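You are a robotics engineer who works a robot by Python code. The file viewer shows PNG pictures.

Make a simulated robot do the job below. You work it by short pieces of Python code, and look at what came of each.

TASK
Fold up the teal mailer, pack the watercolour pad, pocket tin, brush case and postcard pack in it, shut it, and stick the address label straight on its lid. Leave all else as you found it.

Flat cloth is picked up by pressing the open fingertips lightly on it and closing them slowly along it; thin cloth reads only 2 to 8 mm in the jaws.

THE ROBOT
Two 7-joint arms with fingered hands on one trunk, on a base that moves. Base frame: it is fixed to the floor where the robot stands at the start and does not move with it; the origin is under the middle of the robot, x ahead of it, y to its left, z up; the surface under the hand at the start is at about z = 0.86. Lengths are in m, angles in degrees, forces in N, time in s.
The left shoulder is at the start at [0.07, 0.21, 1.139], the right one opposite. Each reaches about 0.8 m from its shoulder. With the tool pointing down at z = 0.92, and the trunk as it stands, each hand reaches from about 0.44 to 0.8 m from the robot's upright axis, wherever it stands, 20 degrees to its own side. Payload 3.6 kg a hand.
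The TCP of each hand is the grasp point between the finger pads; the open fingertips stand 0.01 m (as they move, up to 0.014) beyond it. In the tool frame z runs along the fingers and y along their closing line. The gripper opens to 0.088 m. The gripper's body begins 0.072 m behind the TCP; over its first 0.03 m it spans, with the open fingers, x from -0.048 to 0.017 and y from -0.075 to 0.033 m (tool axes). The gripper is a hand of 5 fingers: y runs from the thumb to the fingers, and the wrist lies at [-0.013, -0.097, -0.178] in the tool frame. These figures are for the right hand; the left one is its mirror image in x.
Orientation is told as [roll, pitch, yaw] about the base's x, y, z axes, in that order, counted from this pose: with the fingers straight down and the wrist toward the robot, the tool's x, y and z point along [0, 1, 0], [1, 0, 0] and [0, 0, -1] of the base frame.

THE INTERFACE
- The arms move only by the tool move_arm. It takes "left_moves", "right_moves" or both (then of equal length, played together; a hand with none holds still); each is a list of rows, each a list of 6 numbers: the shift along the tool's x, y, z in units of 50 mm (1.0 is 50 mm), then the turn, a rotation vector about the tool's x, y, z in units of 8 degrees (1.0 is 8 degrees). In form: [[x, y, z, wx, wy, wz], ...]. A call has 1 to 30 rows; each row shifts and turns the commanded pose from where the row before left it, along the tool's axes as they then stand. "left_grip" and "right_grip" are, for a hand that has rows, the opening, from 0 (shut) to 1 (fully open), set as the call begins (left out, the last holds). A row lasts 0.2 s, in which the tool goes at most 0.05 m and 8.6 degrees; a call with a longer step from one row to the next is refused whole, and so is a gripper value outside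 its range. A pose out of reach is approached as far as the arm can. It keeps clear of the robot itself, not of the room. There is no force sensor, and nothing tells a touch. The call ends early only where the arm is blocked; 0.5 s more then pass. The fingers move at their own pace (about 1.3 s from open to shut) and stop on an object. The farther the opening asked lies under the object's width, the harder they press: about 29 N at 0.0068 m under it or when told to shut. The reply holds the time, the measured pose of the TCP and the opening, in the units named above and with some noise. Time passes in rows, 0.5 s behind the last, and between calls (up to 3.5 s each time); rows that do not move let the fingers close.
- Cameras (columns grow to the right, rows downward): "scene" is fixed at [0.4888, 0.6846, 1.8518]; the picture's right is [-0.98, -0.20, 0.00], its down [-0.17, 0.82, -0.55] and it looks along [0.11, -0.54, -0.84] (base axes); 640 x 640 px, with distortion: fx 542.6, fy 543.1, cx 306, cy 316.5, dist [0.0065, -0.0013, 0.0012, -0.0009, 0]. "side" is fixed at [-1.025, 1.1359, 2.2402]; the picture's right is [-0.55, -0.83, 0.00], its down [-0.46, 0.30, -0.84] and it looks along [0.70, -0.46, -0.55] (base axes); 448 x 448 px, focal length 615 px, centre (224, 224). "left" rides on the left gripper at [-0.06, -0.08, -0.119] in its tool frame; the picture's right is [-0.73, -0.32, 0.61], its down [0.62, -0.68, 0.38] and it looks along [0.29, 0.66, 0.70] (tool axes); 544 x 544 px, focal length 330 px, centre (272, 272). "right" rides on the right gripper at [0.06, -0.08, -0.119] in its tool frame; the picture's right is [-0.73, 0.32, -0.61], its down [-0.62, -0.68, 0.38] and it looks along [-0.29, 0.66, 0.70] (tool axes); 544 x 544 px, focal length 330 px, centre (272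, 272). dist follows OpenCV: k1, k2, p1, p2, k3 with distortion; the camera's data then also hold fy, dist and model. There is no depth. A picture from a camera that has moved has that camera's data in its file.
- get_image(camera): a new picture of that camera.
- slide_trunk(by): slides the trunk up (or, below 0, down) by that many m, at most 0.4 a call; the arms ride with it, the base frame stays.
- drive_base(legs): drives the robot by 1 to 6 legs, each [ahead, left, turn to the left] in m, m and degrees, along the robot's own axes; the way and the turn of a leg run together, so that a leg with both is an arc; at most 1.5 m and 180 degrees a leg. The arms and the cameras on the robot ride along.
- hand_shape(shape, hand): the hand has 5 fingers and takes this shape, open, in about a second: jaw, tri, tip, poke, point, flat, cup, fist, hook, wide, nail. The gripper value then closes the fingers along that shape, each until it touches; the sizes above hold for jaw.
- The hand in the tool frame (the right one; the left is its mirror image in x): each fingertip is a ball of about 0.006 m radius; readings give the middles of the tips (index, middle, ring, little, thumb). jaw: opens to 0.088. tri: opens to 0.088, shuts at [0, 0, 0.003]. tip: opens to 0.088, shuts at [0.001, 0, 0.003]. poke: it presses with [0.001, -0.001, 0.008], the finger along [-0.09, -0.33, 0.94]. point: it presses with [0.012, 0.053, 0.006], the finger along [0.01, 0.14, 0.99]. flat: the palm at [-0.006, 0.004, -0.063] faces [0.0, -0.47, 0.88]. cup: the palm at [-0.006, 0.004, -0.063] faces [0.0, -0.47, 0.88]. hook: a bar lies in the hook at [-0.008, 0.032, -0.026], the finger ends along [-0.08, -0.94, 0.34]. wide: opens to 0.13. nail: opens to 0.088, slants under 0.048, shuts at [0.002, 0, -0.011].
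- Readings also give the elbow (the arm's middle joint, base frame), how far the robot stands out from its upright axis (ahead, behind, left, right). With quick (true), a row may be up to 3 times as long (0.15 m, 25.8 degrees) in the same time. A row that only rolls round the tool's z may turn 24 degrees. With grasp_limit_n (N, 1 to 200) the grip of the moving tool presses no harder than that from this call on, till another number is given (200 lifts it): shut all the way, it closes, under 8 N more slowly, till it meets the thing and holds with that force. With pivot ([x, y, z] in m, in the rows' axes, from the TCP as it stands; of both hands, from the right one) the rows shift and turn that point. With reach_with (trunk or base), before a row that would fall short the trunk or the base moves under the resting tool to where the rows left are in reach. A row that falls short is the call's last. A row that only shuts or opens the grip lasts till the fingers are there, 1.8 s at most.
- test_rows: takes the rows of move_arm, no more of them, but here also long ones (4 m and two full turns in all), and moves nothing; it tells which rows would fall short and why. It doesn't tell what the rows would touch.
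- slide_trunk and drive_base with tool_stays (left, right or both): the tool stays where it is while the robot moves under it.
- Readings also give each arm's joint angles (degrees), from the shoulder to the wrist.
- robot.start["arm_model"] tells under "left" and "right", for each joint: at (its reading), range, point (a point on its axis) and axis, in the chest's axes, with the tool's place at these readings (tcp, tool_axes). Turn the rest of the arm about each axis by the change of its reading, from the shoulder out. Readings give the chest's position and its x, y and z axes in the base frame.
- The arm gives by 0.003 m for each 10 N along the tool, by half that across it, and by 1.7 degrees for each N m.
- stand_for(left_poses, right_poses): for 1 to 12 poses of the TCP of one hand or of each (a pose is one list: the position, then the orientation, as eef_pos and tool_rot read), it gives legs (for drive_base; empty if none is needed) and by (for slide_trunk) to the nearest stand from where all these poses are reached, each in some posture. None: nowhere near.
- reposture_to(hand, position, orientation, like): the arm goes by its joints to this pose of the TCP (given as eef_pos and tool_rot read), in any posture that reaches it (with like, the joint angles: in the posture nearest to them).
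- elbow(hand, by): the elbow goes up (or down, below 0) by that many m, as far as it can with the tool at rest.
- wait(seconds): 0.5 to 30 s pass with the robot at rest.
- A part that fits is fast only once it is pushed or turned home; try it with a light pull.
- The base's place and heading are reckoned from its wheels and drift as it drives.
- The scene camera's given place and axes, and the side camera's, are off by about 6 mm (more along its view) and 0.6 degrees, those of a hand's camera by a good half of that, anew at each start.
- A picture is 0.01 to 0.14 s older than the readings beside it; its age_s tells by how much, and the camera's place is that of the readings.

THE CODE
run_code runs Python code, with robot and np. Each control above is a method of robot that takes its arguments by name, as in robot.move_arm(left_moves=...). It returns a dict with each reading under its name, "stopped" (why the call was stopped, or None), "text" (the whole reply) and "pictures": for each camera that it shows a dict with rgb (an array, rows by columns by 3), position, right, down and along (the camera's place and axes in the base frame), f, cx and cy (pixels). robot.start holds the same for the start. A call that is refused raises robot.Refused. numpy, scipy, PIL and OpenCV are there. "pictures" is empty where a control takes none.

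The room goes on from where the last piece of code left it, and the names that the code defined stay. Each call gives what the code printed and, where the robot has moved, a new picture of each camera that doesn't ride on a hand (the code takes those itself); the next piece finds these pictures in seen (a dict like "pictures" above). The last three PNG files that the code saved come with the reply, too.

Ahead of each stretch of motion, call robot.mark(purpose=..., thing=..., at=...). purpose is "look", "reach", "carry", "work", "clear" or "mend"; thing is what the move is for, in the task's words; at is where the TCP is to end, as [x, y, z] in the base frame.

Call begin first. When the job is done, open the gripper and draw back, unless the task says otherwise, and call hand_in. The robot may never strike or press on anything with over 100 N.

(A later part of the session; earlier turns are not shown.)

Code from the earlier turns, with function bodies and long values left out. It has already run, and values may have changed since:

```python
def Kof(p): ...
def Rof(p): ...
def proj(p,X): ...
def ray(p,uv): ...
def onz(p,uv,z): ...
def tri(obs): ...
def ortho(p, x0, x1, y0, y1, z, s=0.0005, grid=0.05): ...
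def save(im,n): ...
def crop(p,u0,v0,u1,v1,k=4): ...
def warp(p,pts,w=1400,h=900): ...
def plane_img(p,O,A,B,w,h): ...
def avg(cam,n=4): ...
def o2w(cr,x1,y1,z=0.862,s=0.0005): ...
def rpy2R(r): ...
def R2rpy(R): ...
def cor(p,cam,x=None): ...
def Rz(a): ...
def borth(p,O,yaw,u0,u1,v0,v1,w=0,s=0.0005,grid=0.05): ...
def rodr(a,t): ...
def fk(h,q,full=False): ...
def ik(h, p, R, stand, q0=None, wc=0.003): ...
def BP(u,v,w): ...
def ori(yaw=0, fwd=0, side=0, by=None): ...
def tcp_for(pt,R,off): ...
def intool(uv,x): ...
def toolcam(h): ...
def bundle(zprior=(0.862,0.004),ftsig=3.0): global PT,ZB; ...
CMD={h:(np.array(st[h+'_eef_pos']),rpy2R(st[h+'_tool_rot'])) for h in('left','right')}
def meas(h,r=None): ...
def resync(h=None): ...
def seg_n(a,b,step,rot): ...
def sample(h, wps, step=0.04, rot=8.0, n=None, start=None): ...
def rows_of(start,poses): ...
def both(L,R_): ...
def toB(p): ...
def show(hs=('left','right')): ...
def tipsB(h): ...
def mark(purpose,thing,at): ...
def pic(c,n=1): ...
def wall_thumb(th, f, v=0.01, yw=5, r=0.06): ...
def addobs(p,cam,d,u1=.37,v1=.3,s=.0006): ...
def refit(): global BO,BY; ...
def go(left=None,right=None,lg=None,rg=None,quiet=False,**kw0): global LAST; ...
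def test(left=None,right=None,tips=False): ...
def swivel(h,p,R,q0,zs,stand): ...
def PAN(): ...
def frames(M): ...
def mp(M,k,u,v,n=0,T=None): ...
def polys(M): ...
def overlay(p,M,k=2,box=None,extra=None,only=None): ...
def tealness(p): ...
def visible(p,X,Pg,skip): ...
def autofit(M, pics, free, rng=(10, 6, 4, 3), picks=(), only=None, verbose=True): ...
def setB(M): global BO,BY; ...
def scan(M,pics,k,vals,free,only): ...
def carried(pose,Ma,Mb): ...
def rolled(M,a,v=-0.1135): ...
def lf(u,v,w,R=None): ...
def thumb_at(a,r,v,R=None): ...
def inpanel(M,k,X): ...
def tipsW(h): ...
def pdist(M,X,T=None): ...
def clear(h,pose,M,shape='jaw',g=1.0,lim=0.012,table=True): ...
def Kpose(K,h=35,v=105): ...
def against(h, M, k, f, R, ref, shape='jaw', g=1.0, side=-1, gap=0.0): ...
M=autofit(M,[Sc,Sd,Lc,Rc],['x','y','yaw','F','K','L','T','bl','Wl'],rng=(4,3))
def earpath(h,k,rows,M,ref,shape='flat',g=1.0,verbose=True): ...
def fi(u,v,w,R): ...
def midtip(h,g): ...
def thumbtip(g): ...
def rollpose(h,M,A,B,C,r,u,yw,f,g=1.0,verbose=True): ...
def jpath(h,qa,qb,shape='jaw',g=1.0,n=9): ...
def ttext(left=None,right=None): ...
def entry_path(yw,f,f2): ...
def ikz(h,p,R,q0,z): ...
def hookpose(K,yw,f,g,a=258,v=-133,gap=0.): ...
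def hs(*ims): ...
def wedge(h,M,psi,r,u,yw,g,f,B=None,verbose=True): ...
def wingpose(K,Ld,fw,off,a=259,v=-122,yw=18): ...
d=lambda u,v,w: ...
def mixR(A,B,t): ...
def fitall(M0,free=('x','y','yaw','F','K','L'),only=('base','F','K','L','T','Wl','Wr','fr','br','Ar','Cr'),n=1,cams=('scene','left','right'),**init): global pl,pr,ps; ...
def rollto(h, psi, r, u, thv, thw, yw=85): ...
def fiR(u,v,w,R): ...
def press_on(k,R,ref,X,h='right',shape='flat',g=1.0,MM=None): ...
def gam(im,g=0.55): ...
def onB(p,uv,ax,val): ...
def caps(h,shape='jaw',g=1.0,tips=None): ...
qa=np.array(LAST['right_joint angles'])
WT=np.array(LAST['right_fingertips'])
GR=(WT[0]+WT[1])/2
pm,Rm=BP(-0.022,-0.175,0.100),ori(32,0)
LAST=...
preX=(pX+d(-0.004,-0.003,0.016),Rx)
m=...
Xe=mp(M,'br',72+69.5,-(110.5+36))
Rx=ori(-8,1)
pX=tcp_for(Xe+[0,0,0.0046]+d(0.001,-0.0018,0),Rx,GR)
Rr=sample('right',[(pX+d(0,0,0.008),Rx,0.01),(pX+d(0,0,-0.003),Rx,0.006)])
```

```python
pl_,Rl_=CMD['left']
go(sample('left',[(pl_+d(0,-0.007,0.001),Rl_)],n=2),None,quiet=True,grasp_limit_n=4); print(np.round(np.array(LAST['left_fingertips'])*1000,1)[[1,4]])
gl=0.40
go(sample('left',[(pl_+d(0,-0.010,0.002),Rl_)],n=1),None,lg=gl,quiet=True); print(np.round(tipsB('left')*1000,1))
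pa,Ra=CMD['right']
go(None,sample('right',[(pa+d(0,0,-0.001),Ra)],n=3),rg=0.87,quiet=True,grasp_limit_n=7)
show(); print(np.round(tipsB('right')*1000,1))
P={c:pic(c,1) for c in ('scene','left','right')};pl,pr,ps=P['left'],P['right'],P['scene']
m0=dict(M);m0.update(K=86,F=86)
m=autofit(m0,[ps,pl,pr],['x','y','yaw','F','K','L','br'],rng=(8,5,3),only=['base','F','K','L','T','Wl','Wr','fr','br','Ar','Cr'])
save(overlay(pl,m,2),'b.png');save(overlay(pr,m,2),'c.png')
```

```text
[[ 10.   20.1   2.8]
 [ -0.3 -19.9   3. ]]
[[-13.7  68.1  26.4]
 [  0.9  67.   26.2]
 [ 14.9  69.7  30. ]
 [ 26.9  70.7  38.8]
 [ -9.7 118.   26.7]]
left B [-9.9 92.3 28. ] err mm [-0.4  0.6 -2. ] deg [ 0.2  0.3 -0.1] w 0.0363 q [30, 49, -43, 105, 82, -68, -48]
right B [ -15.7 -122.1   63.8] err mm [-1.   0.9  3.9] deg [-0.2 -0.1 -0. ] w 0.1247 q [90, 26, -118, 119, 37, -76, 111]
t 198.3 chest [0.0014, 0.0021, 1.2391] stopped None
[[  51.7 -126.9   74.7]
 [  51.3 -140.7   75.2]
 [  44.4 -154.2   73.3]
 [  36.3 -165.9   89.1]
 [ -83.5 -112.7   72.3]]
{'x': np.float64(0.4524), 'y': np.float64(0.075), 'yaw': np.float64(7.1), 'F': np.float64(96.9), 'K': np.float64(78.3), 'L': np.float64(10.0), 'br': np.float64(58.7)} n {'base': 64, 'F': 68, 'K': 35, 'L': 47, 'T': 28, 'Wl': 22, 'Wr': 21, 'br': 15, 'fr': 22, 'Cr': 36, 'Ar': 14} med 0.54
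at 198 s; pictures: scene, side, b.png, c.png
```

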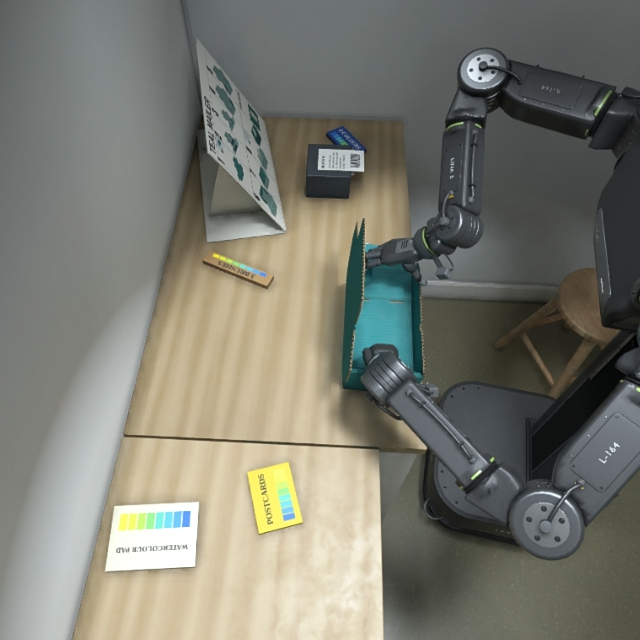

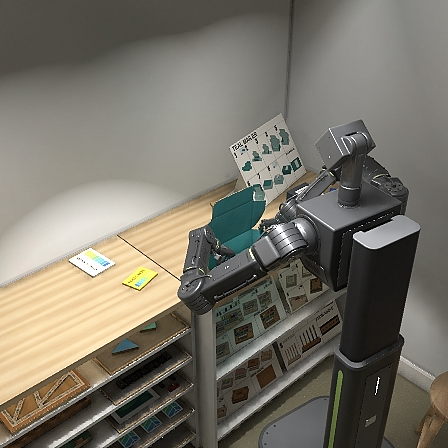

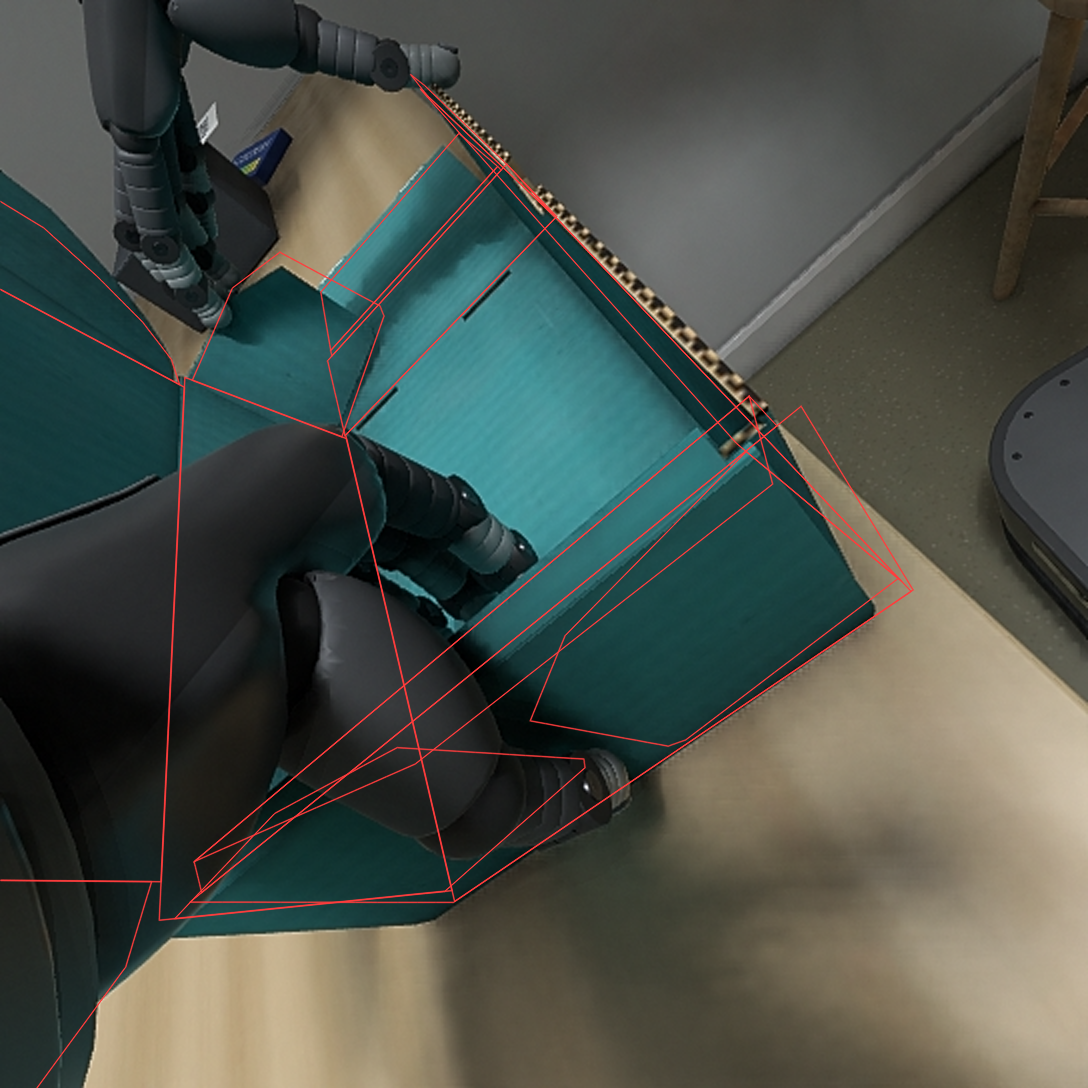

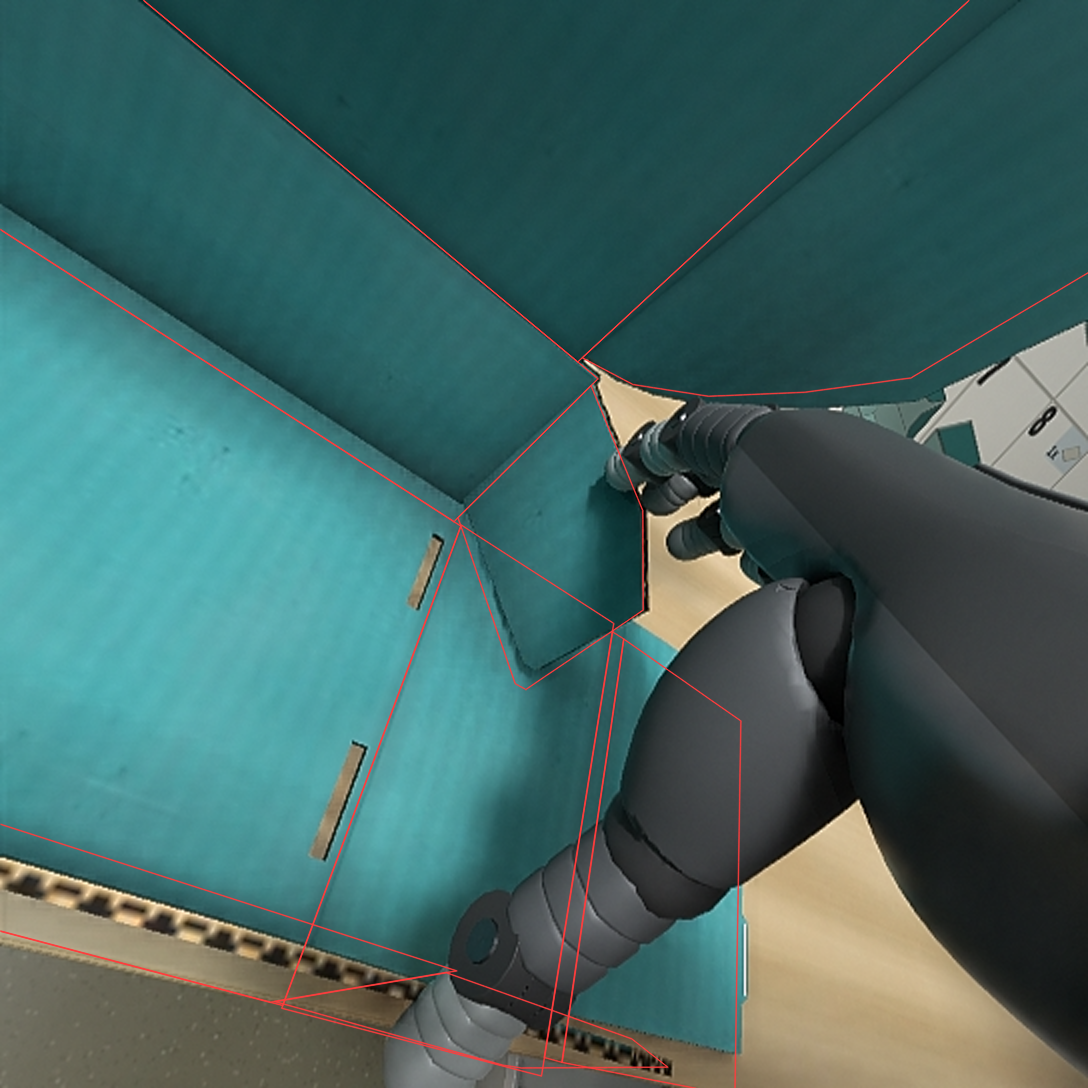

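```python
pl=pic('left',3);pr=pic('right',3);ps=pic('scene',3)
m0=dict(M);m0.update(K=85,F=88,L=8)
m=autofit(m0,[ps,pl,pr],['y','F','K','L','br'],rng=(4,3),only=['base','F','K','L','T','Wl','Wr','fr','br','Ar','Cr'])
save(overlay(pl,m,2),'b.png');save(overlay(pr,m,2),'c.png');save(gam(crop(pl,335,175,455,315,8),0.7),'a.png')
```

```text
{'y': np.float64(0.076), 'F': np.float64(89.0), 'K': np.float64(85.1), 'L': np.float64(4.1), 'br': np.float64(53.5)} n {'base': 20, 'F': 59, 'K': 33, 'L': 49, 'T': 17, 'Wl': 24, 'Wr': 22, 'Cr': 41, 'br': 14, 'fr': 15, 'Ar': 11} med 0.65
at 198 s; pictures: b.png, c.png, a.png
```

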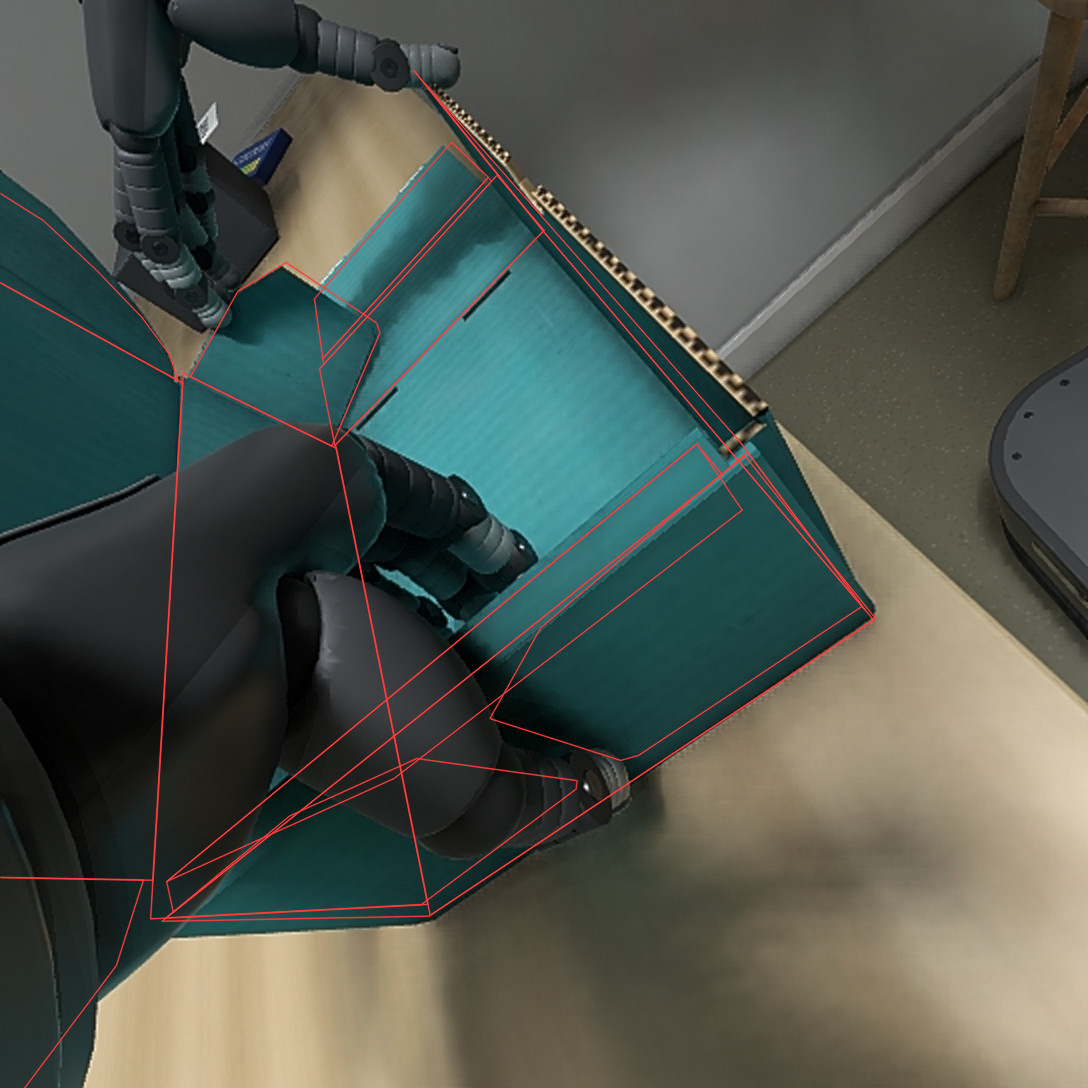

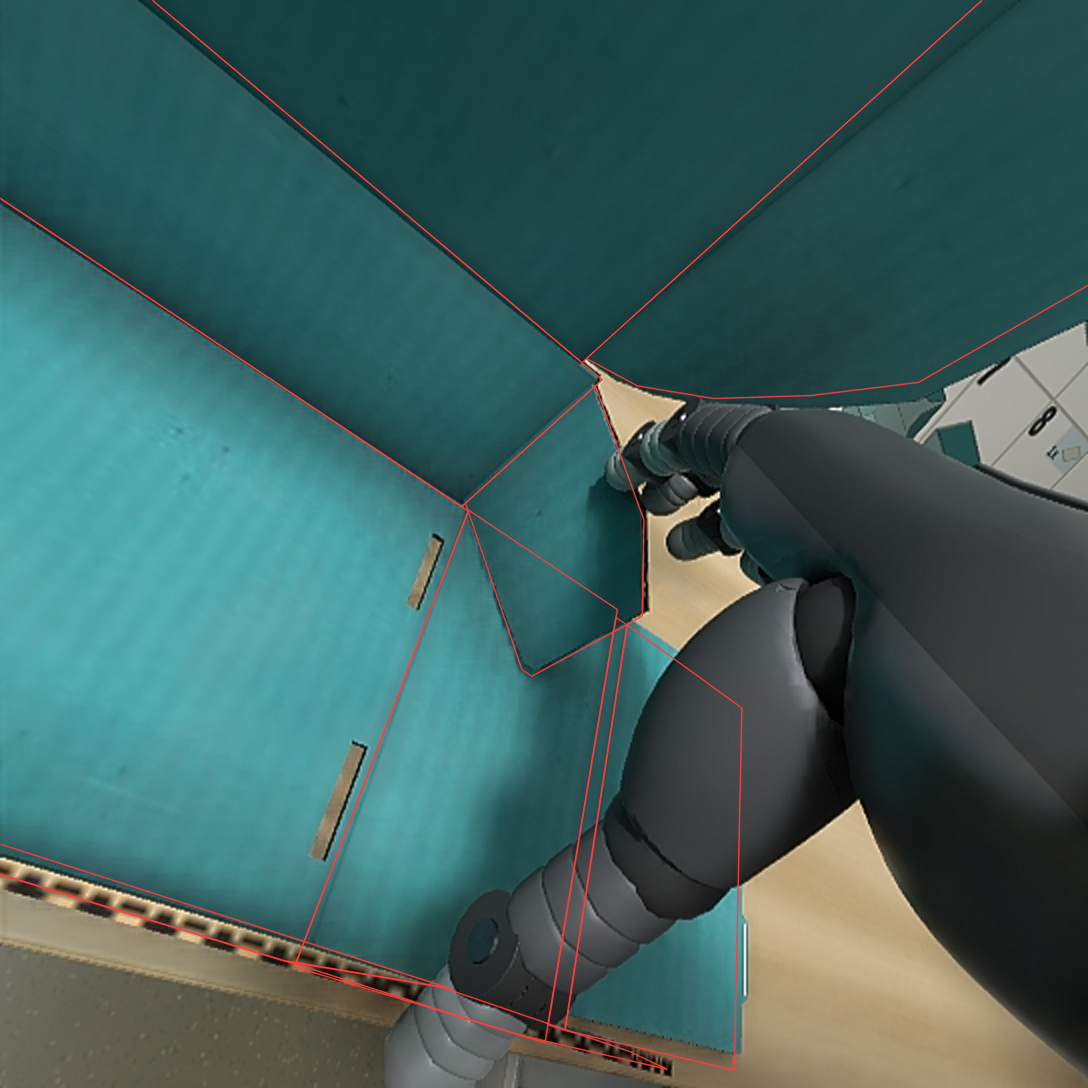

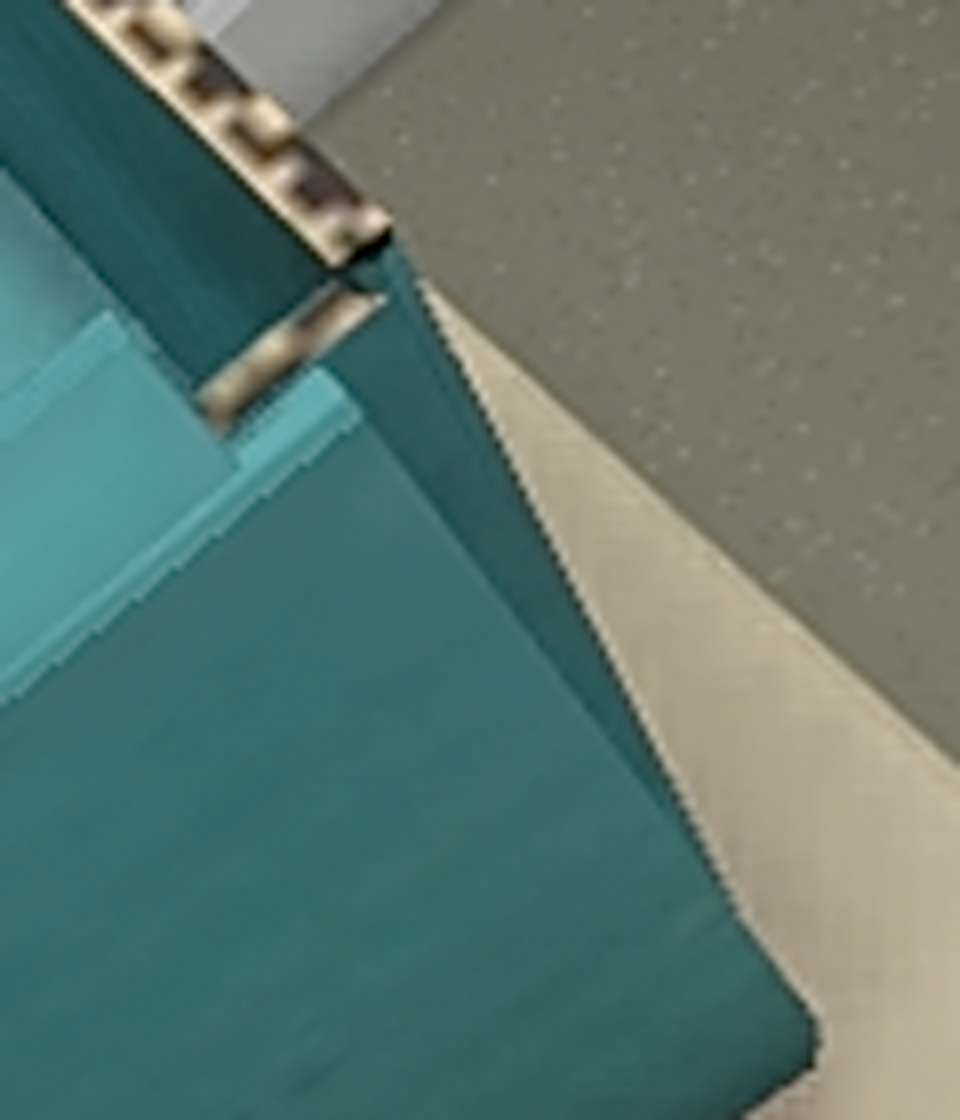

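```python
pa,Ra=CMD['right']
go(None,sample('right',[(pa+d(-0.001,0,0),Ra)],n=2),rg=0.82,quiet=True,grasp_limit_n=12)
show(); print(np.round(tipsB('right')*1000,1))
pl=pic('left',2);pr=pic('right',2);ps=pic('scene',2)
m0=dict(m);m0.update(K=87,F=88,L=8)
m=autofit(m0,[ps,pl,pr],['y','F','K','L','br'],rng=(4,3),only=['base','F','K','L','T','Wl','Wr','fr','br','Ar','Cr'])
save(overlay(pr,m,2),'c.png');save(gam(crop(pl,335,175,455,315,6),0.7),'a.png')
```

```text
left B [-9.7 92.4 28. ] err mm [-0.2  0.6 -2. ] deg [ 0.2  0.3 -0.1] w 0.0356 q [31, 49, -43, 105, 82, -69, -48]
right B [ -14.9 -121.4   62.2] err mm [0.8 1.6 2.3] deg [-0.1 -0.3 -0. ] w 0.1247 q [93, 24, -121, 119, 38, -74, 114]
t 199.3 chest [0.0018, 0.0003, 1.2398] stopped None
[[  52.5 -126.2   73.3]
 [  52.  -140.    73.8]
 [  45.1 -153.5   71.9]
 [  38.2 -165.3   89.2]
 [ -82.7 -112.    70.5]]
{'y': np.float64(0.076), 'F': np.float64(89.3), 'K': np.float64(85.3), 'L': np.float64(9.7), 'br': np.float64(54.2)} n {'base': 21, 'F': 58, 'K': 39, 'L': 44, 'T': 14, 'Wl': 9, 'Wr': 22, 'Cr': 41, 'br': 14, 'fr': 15, 'Ar': 8} med 0.51
at 199 s; pictures: scene, side, c.png, a.png
```

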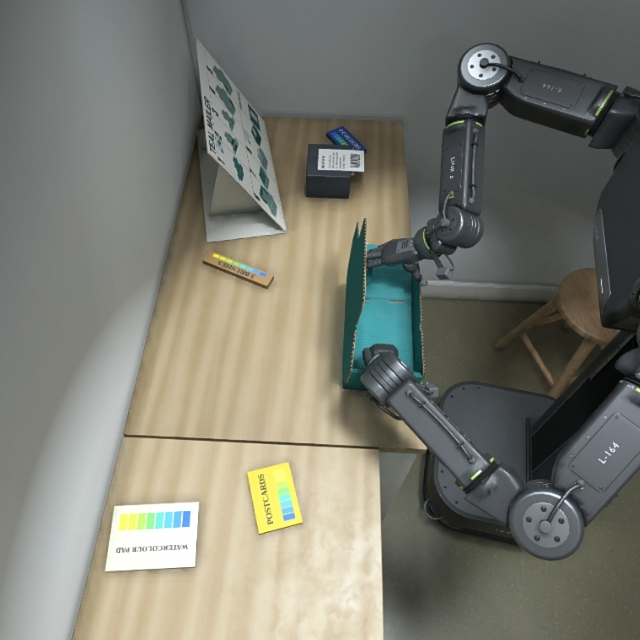

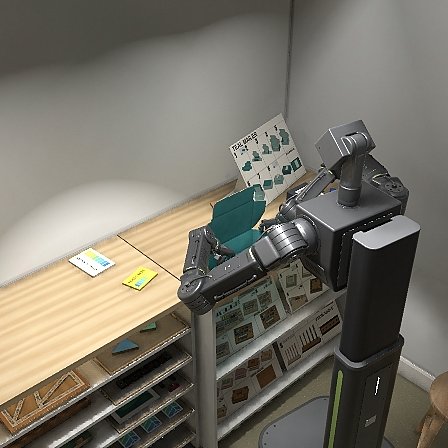

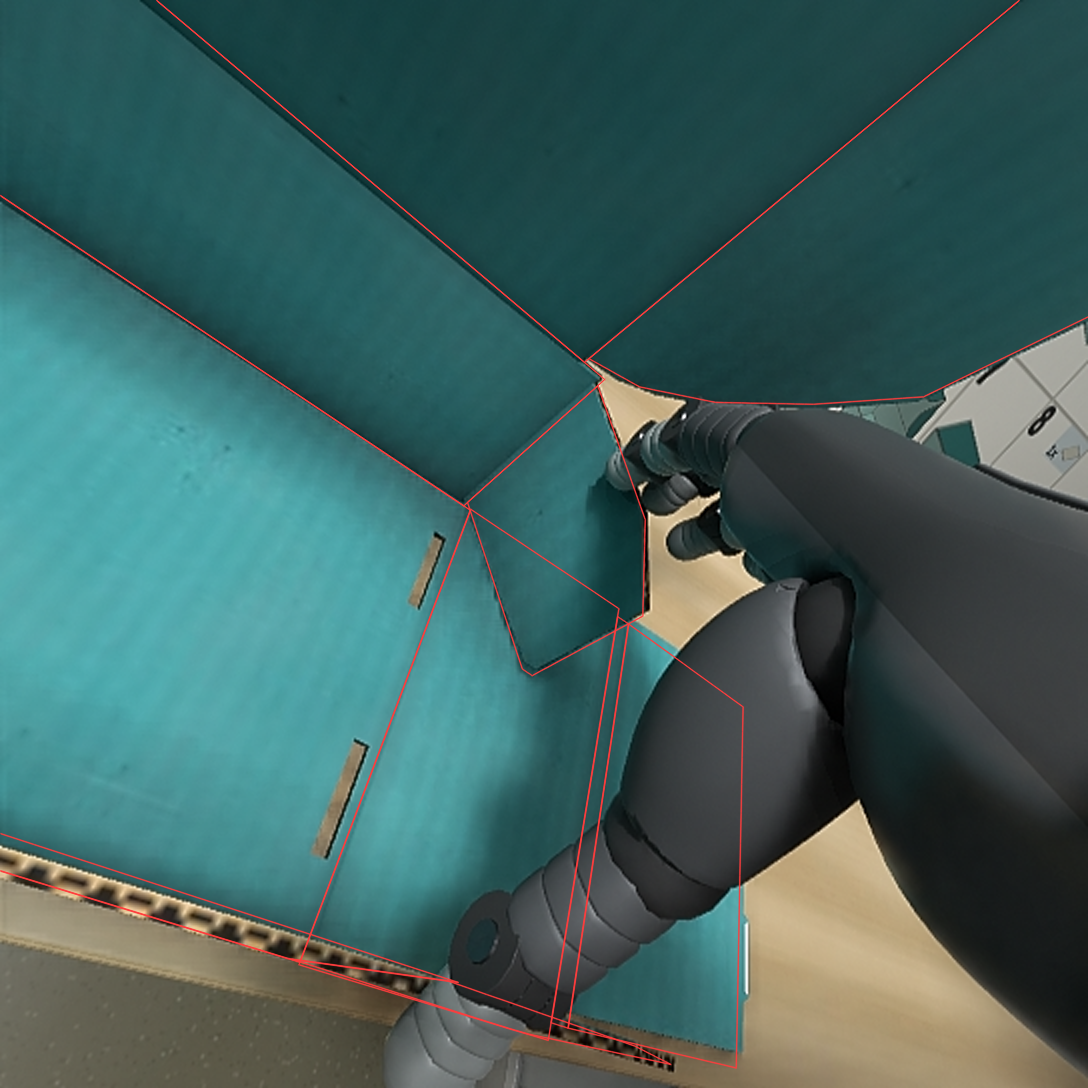

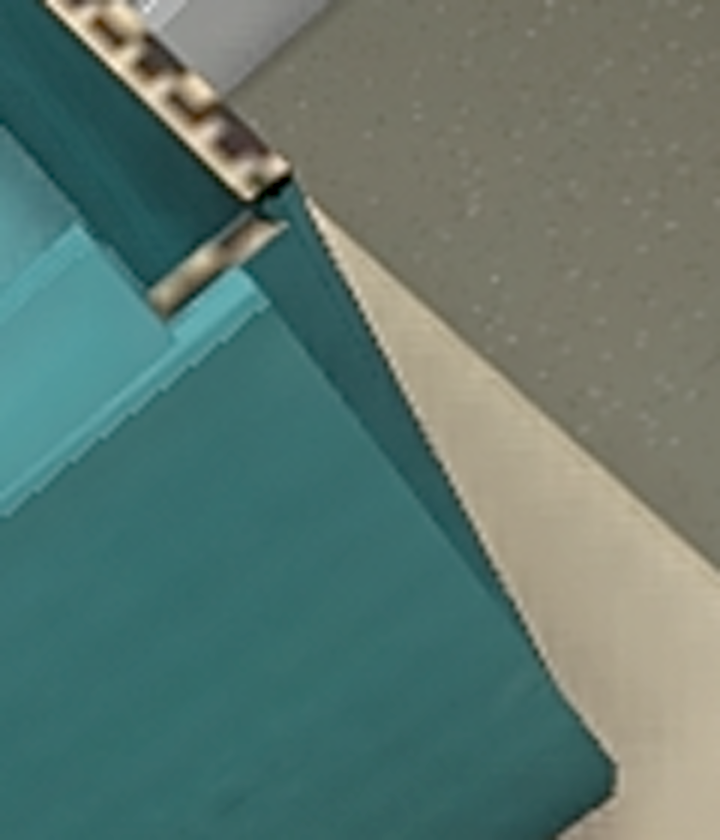

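```python
M.update(m);setB(M)
pa,Ra=CMD['right']
go(None,sample('right',[(pa+d(-0.0015,0,0.002),Ra)],n=2),quiet=True); print(np.round(tipsB('right')*1000,1))
pT=BP(-0.008,0.104,0.029)
L=sample('left',[(pT,ori(-90,0))],n=4)
if test(L,None):
    mark('work','teal mailer side wall',pT)
    gl=0.0
    go(L,None,lg=gl,quiet=True,grasp_limit_n=16); show(); print(np.round(np.array(LAST['left_fingertips'])*1000,1));print(np.round(tipsB('left')*1000,1))
    pl=pic('left',2);pr=pic('right',2);ps=pic('scene',2)
    m=autofit(M,[ps,pl,pr],['y','F','K','L','br'],rng=(6,4,3),only=['base','F','K','L','T','Wl','Wr','fr','br','Ar','Cr'])
    save(overlay(pr,m,2),'c.png');save(gam(crop(pl,0,0,544,544,2),0.8),'a.png')
```

```text
[[  48.2 -124.7   74. ]
 [  48.4 -137.    74.3]
 [  41.7 -151.2   73. ]
 [  33.3 -162.9   87.4]
 [ -82.9 -111.1   72.6]]
left B [ -9.4 105.   27.9] err mm [-1.4  1.  -1.1] deg [ 0.3  0.3 -0.2] w 0.0166 q [30, 50, -42, 104, 84, -69, -50]
right B [ -17.3 -119.7   64.6] err mm [-0.3  1.1  2.7] deg [-0.2 -0.8  0.2] w 0.1118 q [93, 24, -121, 120, 37, -75, 114]
t 202.6 chest [0.0012, 0.0014, 1.2403] stopped None
[[-4.7 13.   3.4]
 [10.2 12.9  2.4]
 [22.7 14.5 -1.1]
 [36.3 11.9 -9.5]
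 [-0.9 -7.9  1.1]]
[[-14.1  92.   24.5]
 [  0.8  92.   25.4]
 [ 13.3  90.4  28.8]
 [ 26.9  92.9  37.2]
 [-10.2 112.9  26.9]]
{'y': np.float64(0.0685), 'F': np.float64(94.6), 'K': np.float64(84.8), 'L': np.float64(13.4), 'br': np.float64(73.9)} n {'base': 31, 'F': 61, 'K': 43, 'L': 36, 'T': 15, 'Wl': 13, 'Wr': 23, 'fr': 27, 'Ar': 13, 'Cr': 22, 'br': 14} med 0.89
at 203 s; pictures: scene, side, c.png, a.png
```

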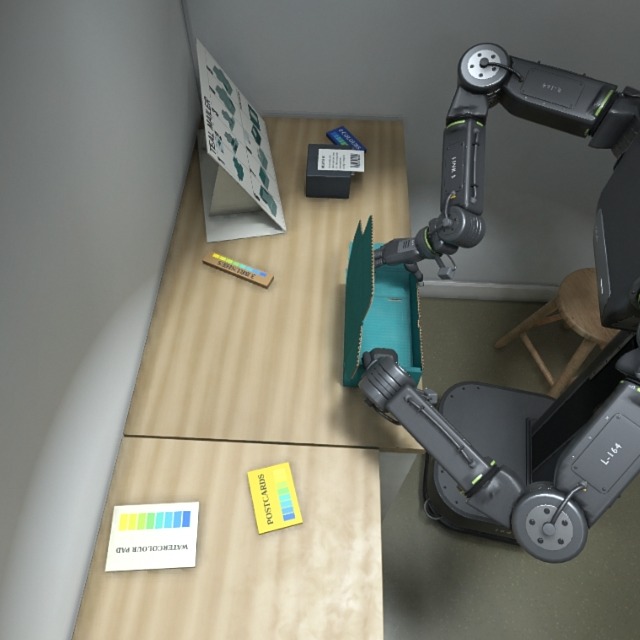

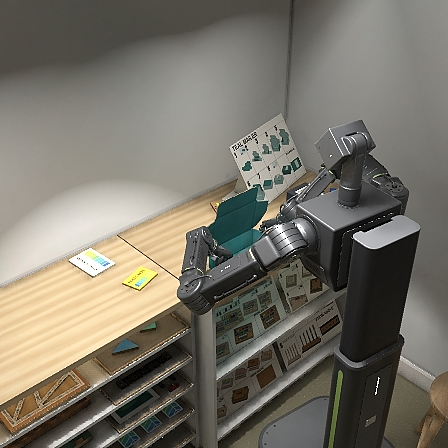

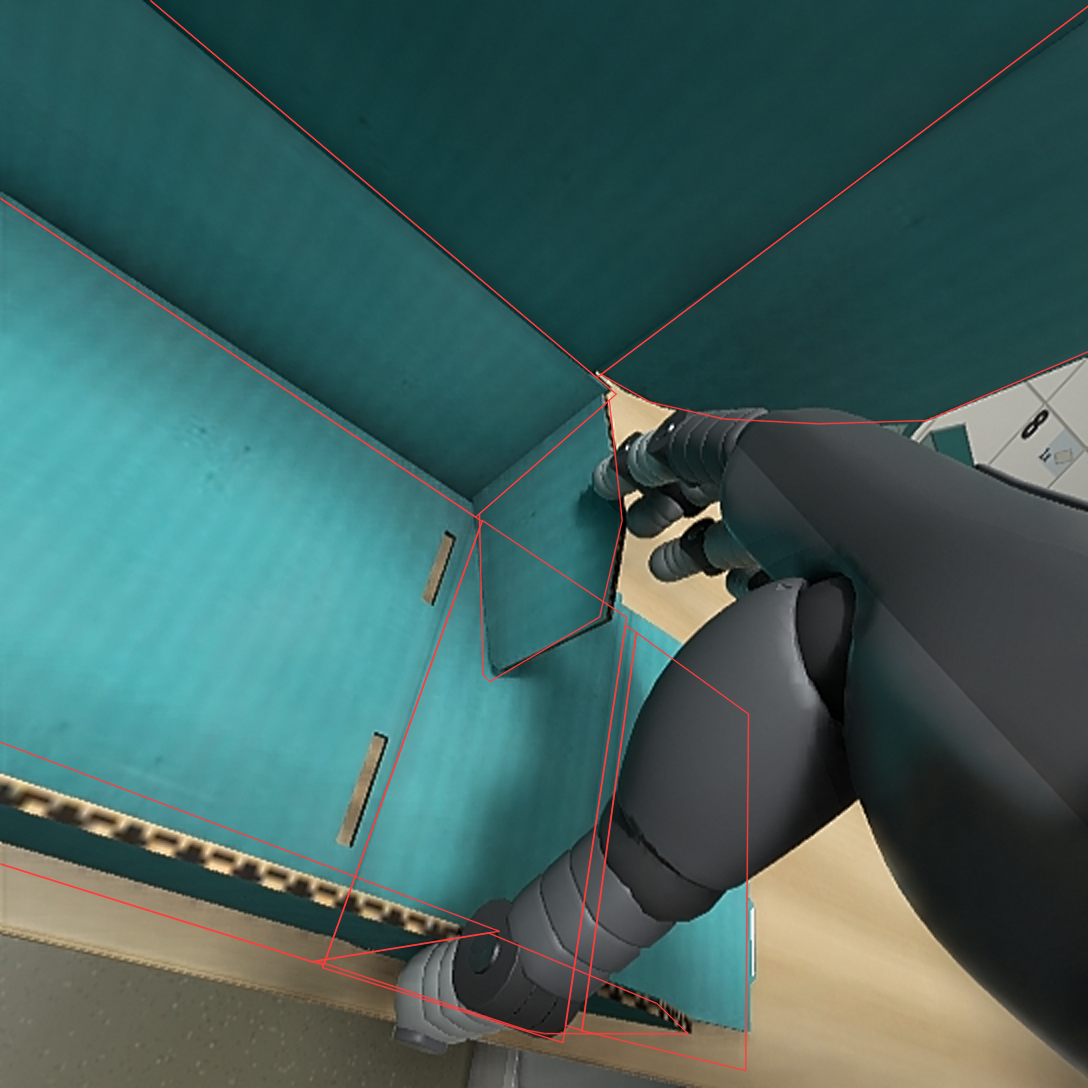

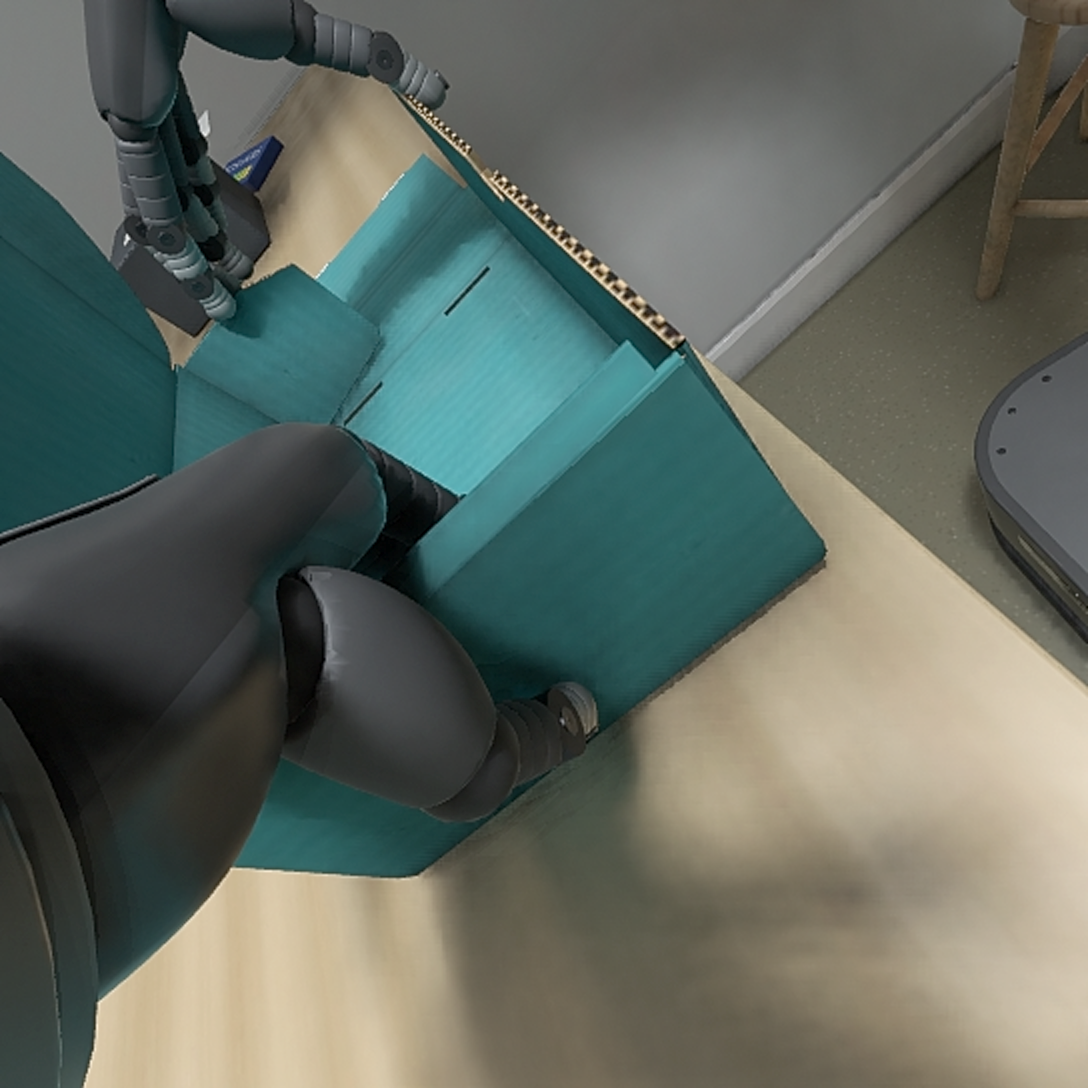

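```python
pl_,Rl_=CMD['left']
L=sample('left',[(pl_+d(0,0.0015,-0.008),Rl_)],n=4)
if test(L,None):
    go(L,None,lg=0.0,quiet=True,grasp_limit_n=28); show(); print(np.round(np.array(LAST['left_fingertips'])*1000,1));print(np.round(tipsB('left')*1000,1))
    pl=pic('left',3);pr=pic('right',2);ps=pic('scene',2)
    save(gam(crop(pl,0,0,544,544,2),0.8),'a.png');save(gam(crop(pl,270,125,390,245,8),0.8),'b.png')
```

```text
left B [ -9.1 104.3  21.8] err mm [-1.1 -1.2  0.8] deg [ 0.1  0.3 -0.4] w 0.0112 q [30, 50, -42, 103, 84, -68, -52]
right B [ -17.8 -120.4   65.6] err mm [-0.8  0.5  3.7] deg [-0.  -1.1  0.1] w 0.1035 q [93, 24, -121, 120, 37, -75, 114]
t 204.1 chest [0.0007, 0.0009, 1.2394] stopped None
[[ -6.1  11.    1.9]
 [ 10.3  10.3   2.3]
 [ 22.7  10.   -0.8]
 [ 35.    9.  -10.6]
 [ -1.4  -4.8  -0.2]]
[[-15.3  93.4  19.9]
 [  1.1  94.   19.4]
 [ 13.5  94.2  22.5]
 [ 25.9  95.1  32.2]
 [-10.5 109.1  22. ]]
at 204 s; pictures: scene, side, a.png, b.png
```

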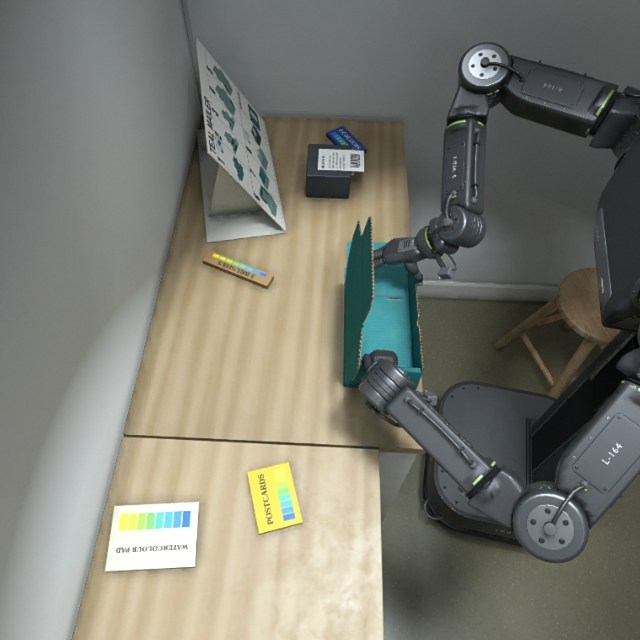

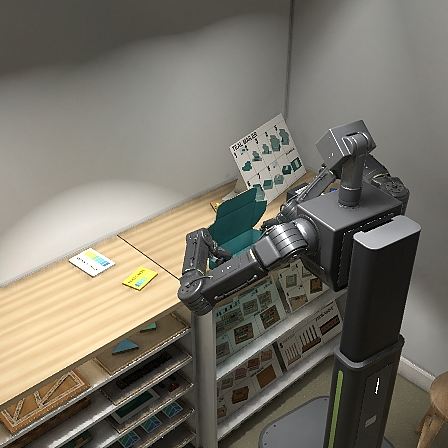

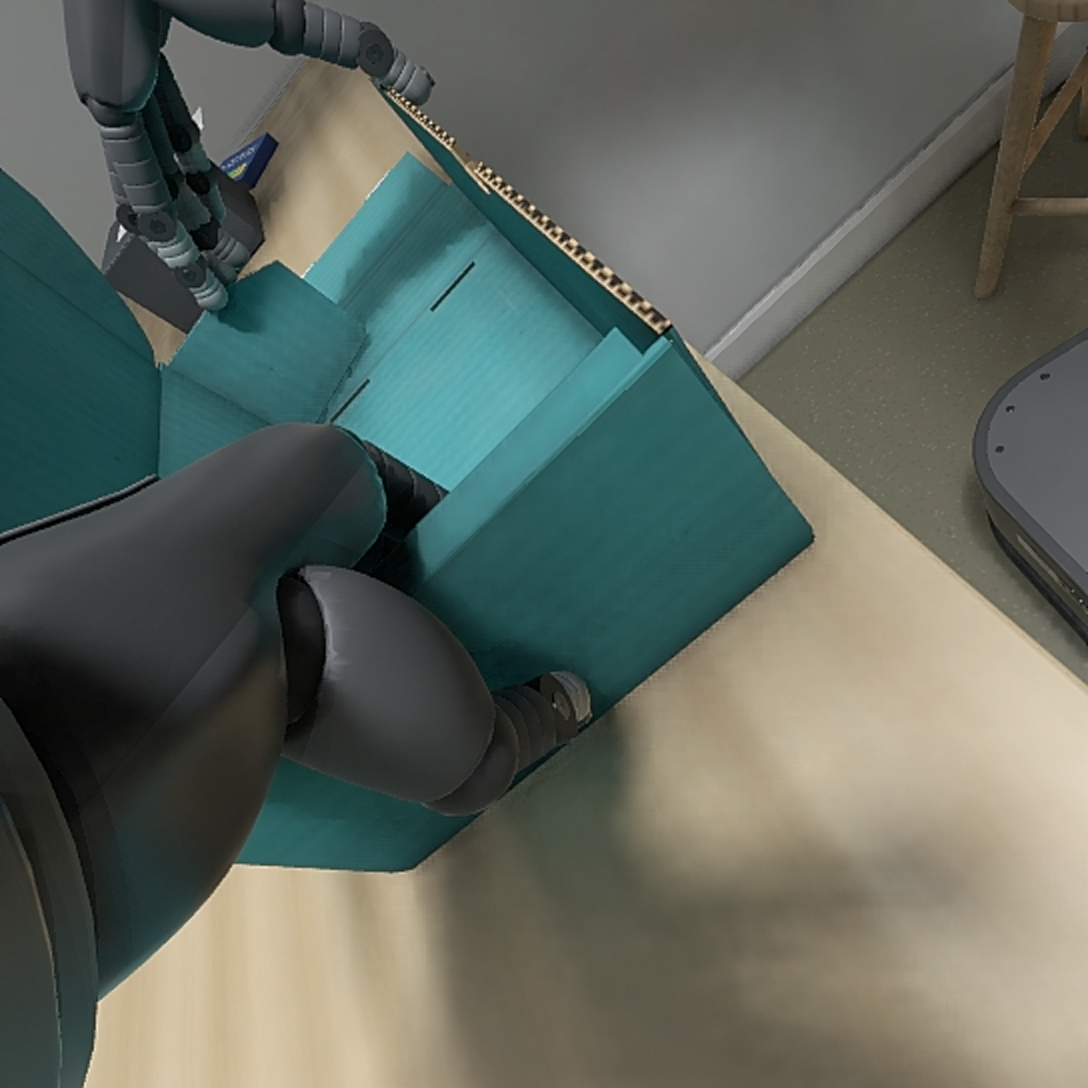

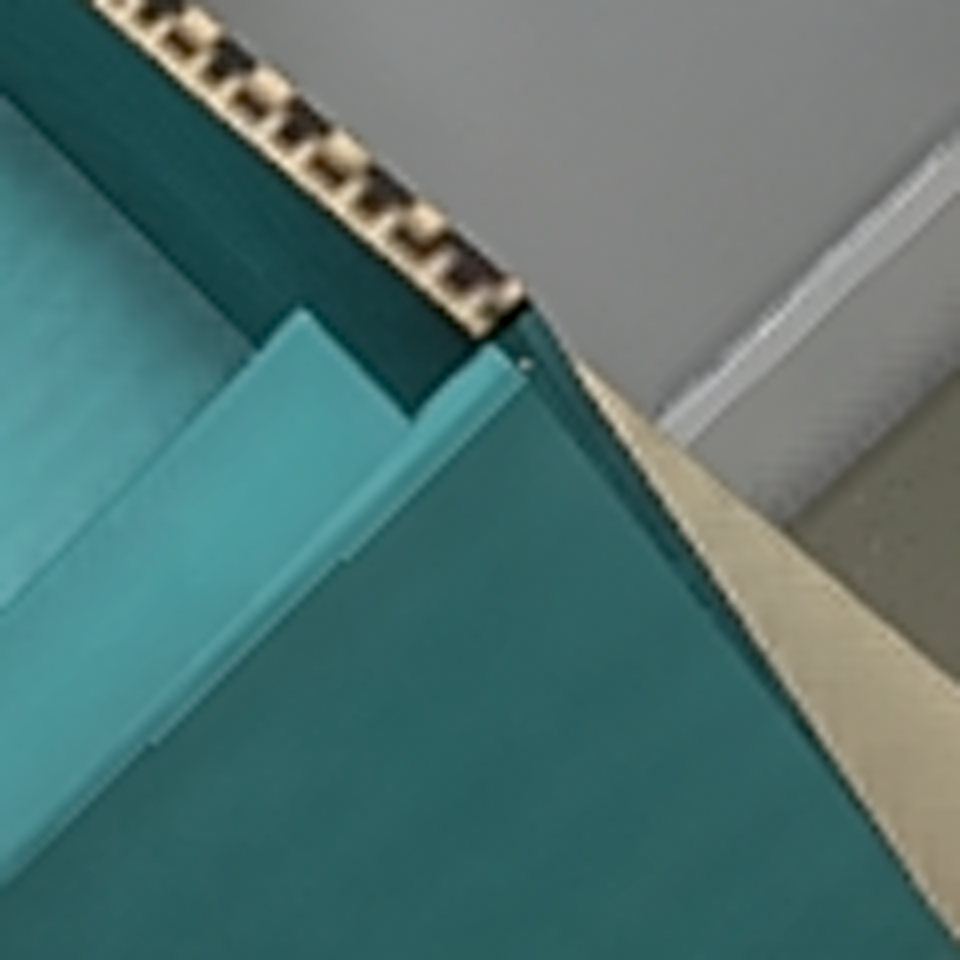

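```python
pl_,Rl_=CMD['left'];pa,Ra=CMD['right']
go(sample('left',[(pl_+d(-0.001,-0.001,-0.003),Rl_)],n=1),None,quiet=True)
Rm=ori(14,4);pm=BP(-0.012,-0.140,0.098)
Rr=sample('right',[(pa+d(0,0,0.002),Ra,0.002),(pa+d(0,-0.003,0.018),Ra,0.02),(pm,Rm)])
if test(None,Rr):
    mark('clear','teal mailer',pm)
    go(None,Rr,rg=1.0,quiet=True,grasp_limit_n=200)
    LAST=robot.hand_shape(shape='jaw',hand='right'); show()
    pl=pic('left',2);pr=pic('right',2);ps=pic('scene',2)
    m0=dict(M);m0.update(K=90,F=90,L=9,br=60,fr=5,y=0.071,Bl=90,Cl=90)
    picks=[(pl,'base',(-72.5,114.5),np.array([815,540])/2)]
    m=autofit(m0,[ps,pl,pr],['x','y','yaw','F','K','L','br','fr'],rng=(6,4,3),picks=picks,only=['base','F','K','L','T','Wl','Wr','fr','br','Ar','Cr'])
    save(overlay(pl,m,2),'b.png');save(overlay(pr,m,2),'c.png')
```

```text
left B [ -7.3 105.1  21.6] err mm [1.7 0.6 3.6] deg [-0.1  0.1 -0.1] w 0.0111 q [30, 50, -42, 104, 84, -68, -51]
right B [ -11.6 -139.9   98.3] err mm [0.4 0.1 0.3] deg [ 0.1  0.3 -0.2] w 0.0844 q [102, 35, -125, 125, 33, -55, 95]
t 207.5 chest [0.0024, 0.001, 1.2376] stopped None
{'x': np.float64(0.4645), 'y': np.float64(0.0693), 'yaw': np.float64(9.3), 'F': np.float64(90.2), 'K': np.float64(86.4), 'L': np.float64(12.3), 'br': np.float64(71.3), 'fr': np.float64(-2.1)} n {'base': 25, 'F': 63, 'K': 43, 'L': 37, 'T': 15, 'Wl': 8, 'Wr': 25, 'br': 16, 'fr': 23, 'Ar': 31, 'Cr': 54} med 0.33
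at 209 s; pictures: scene, side, b.png, c.png
```

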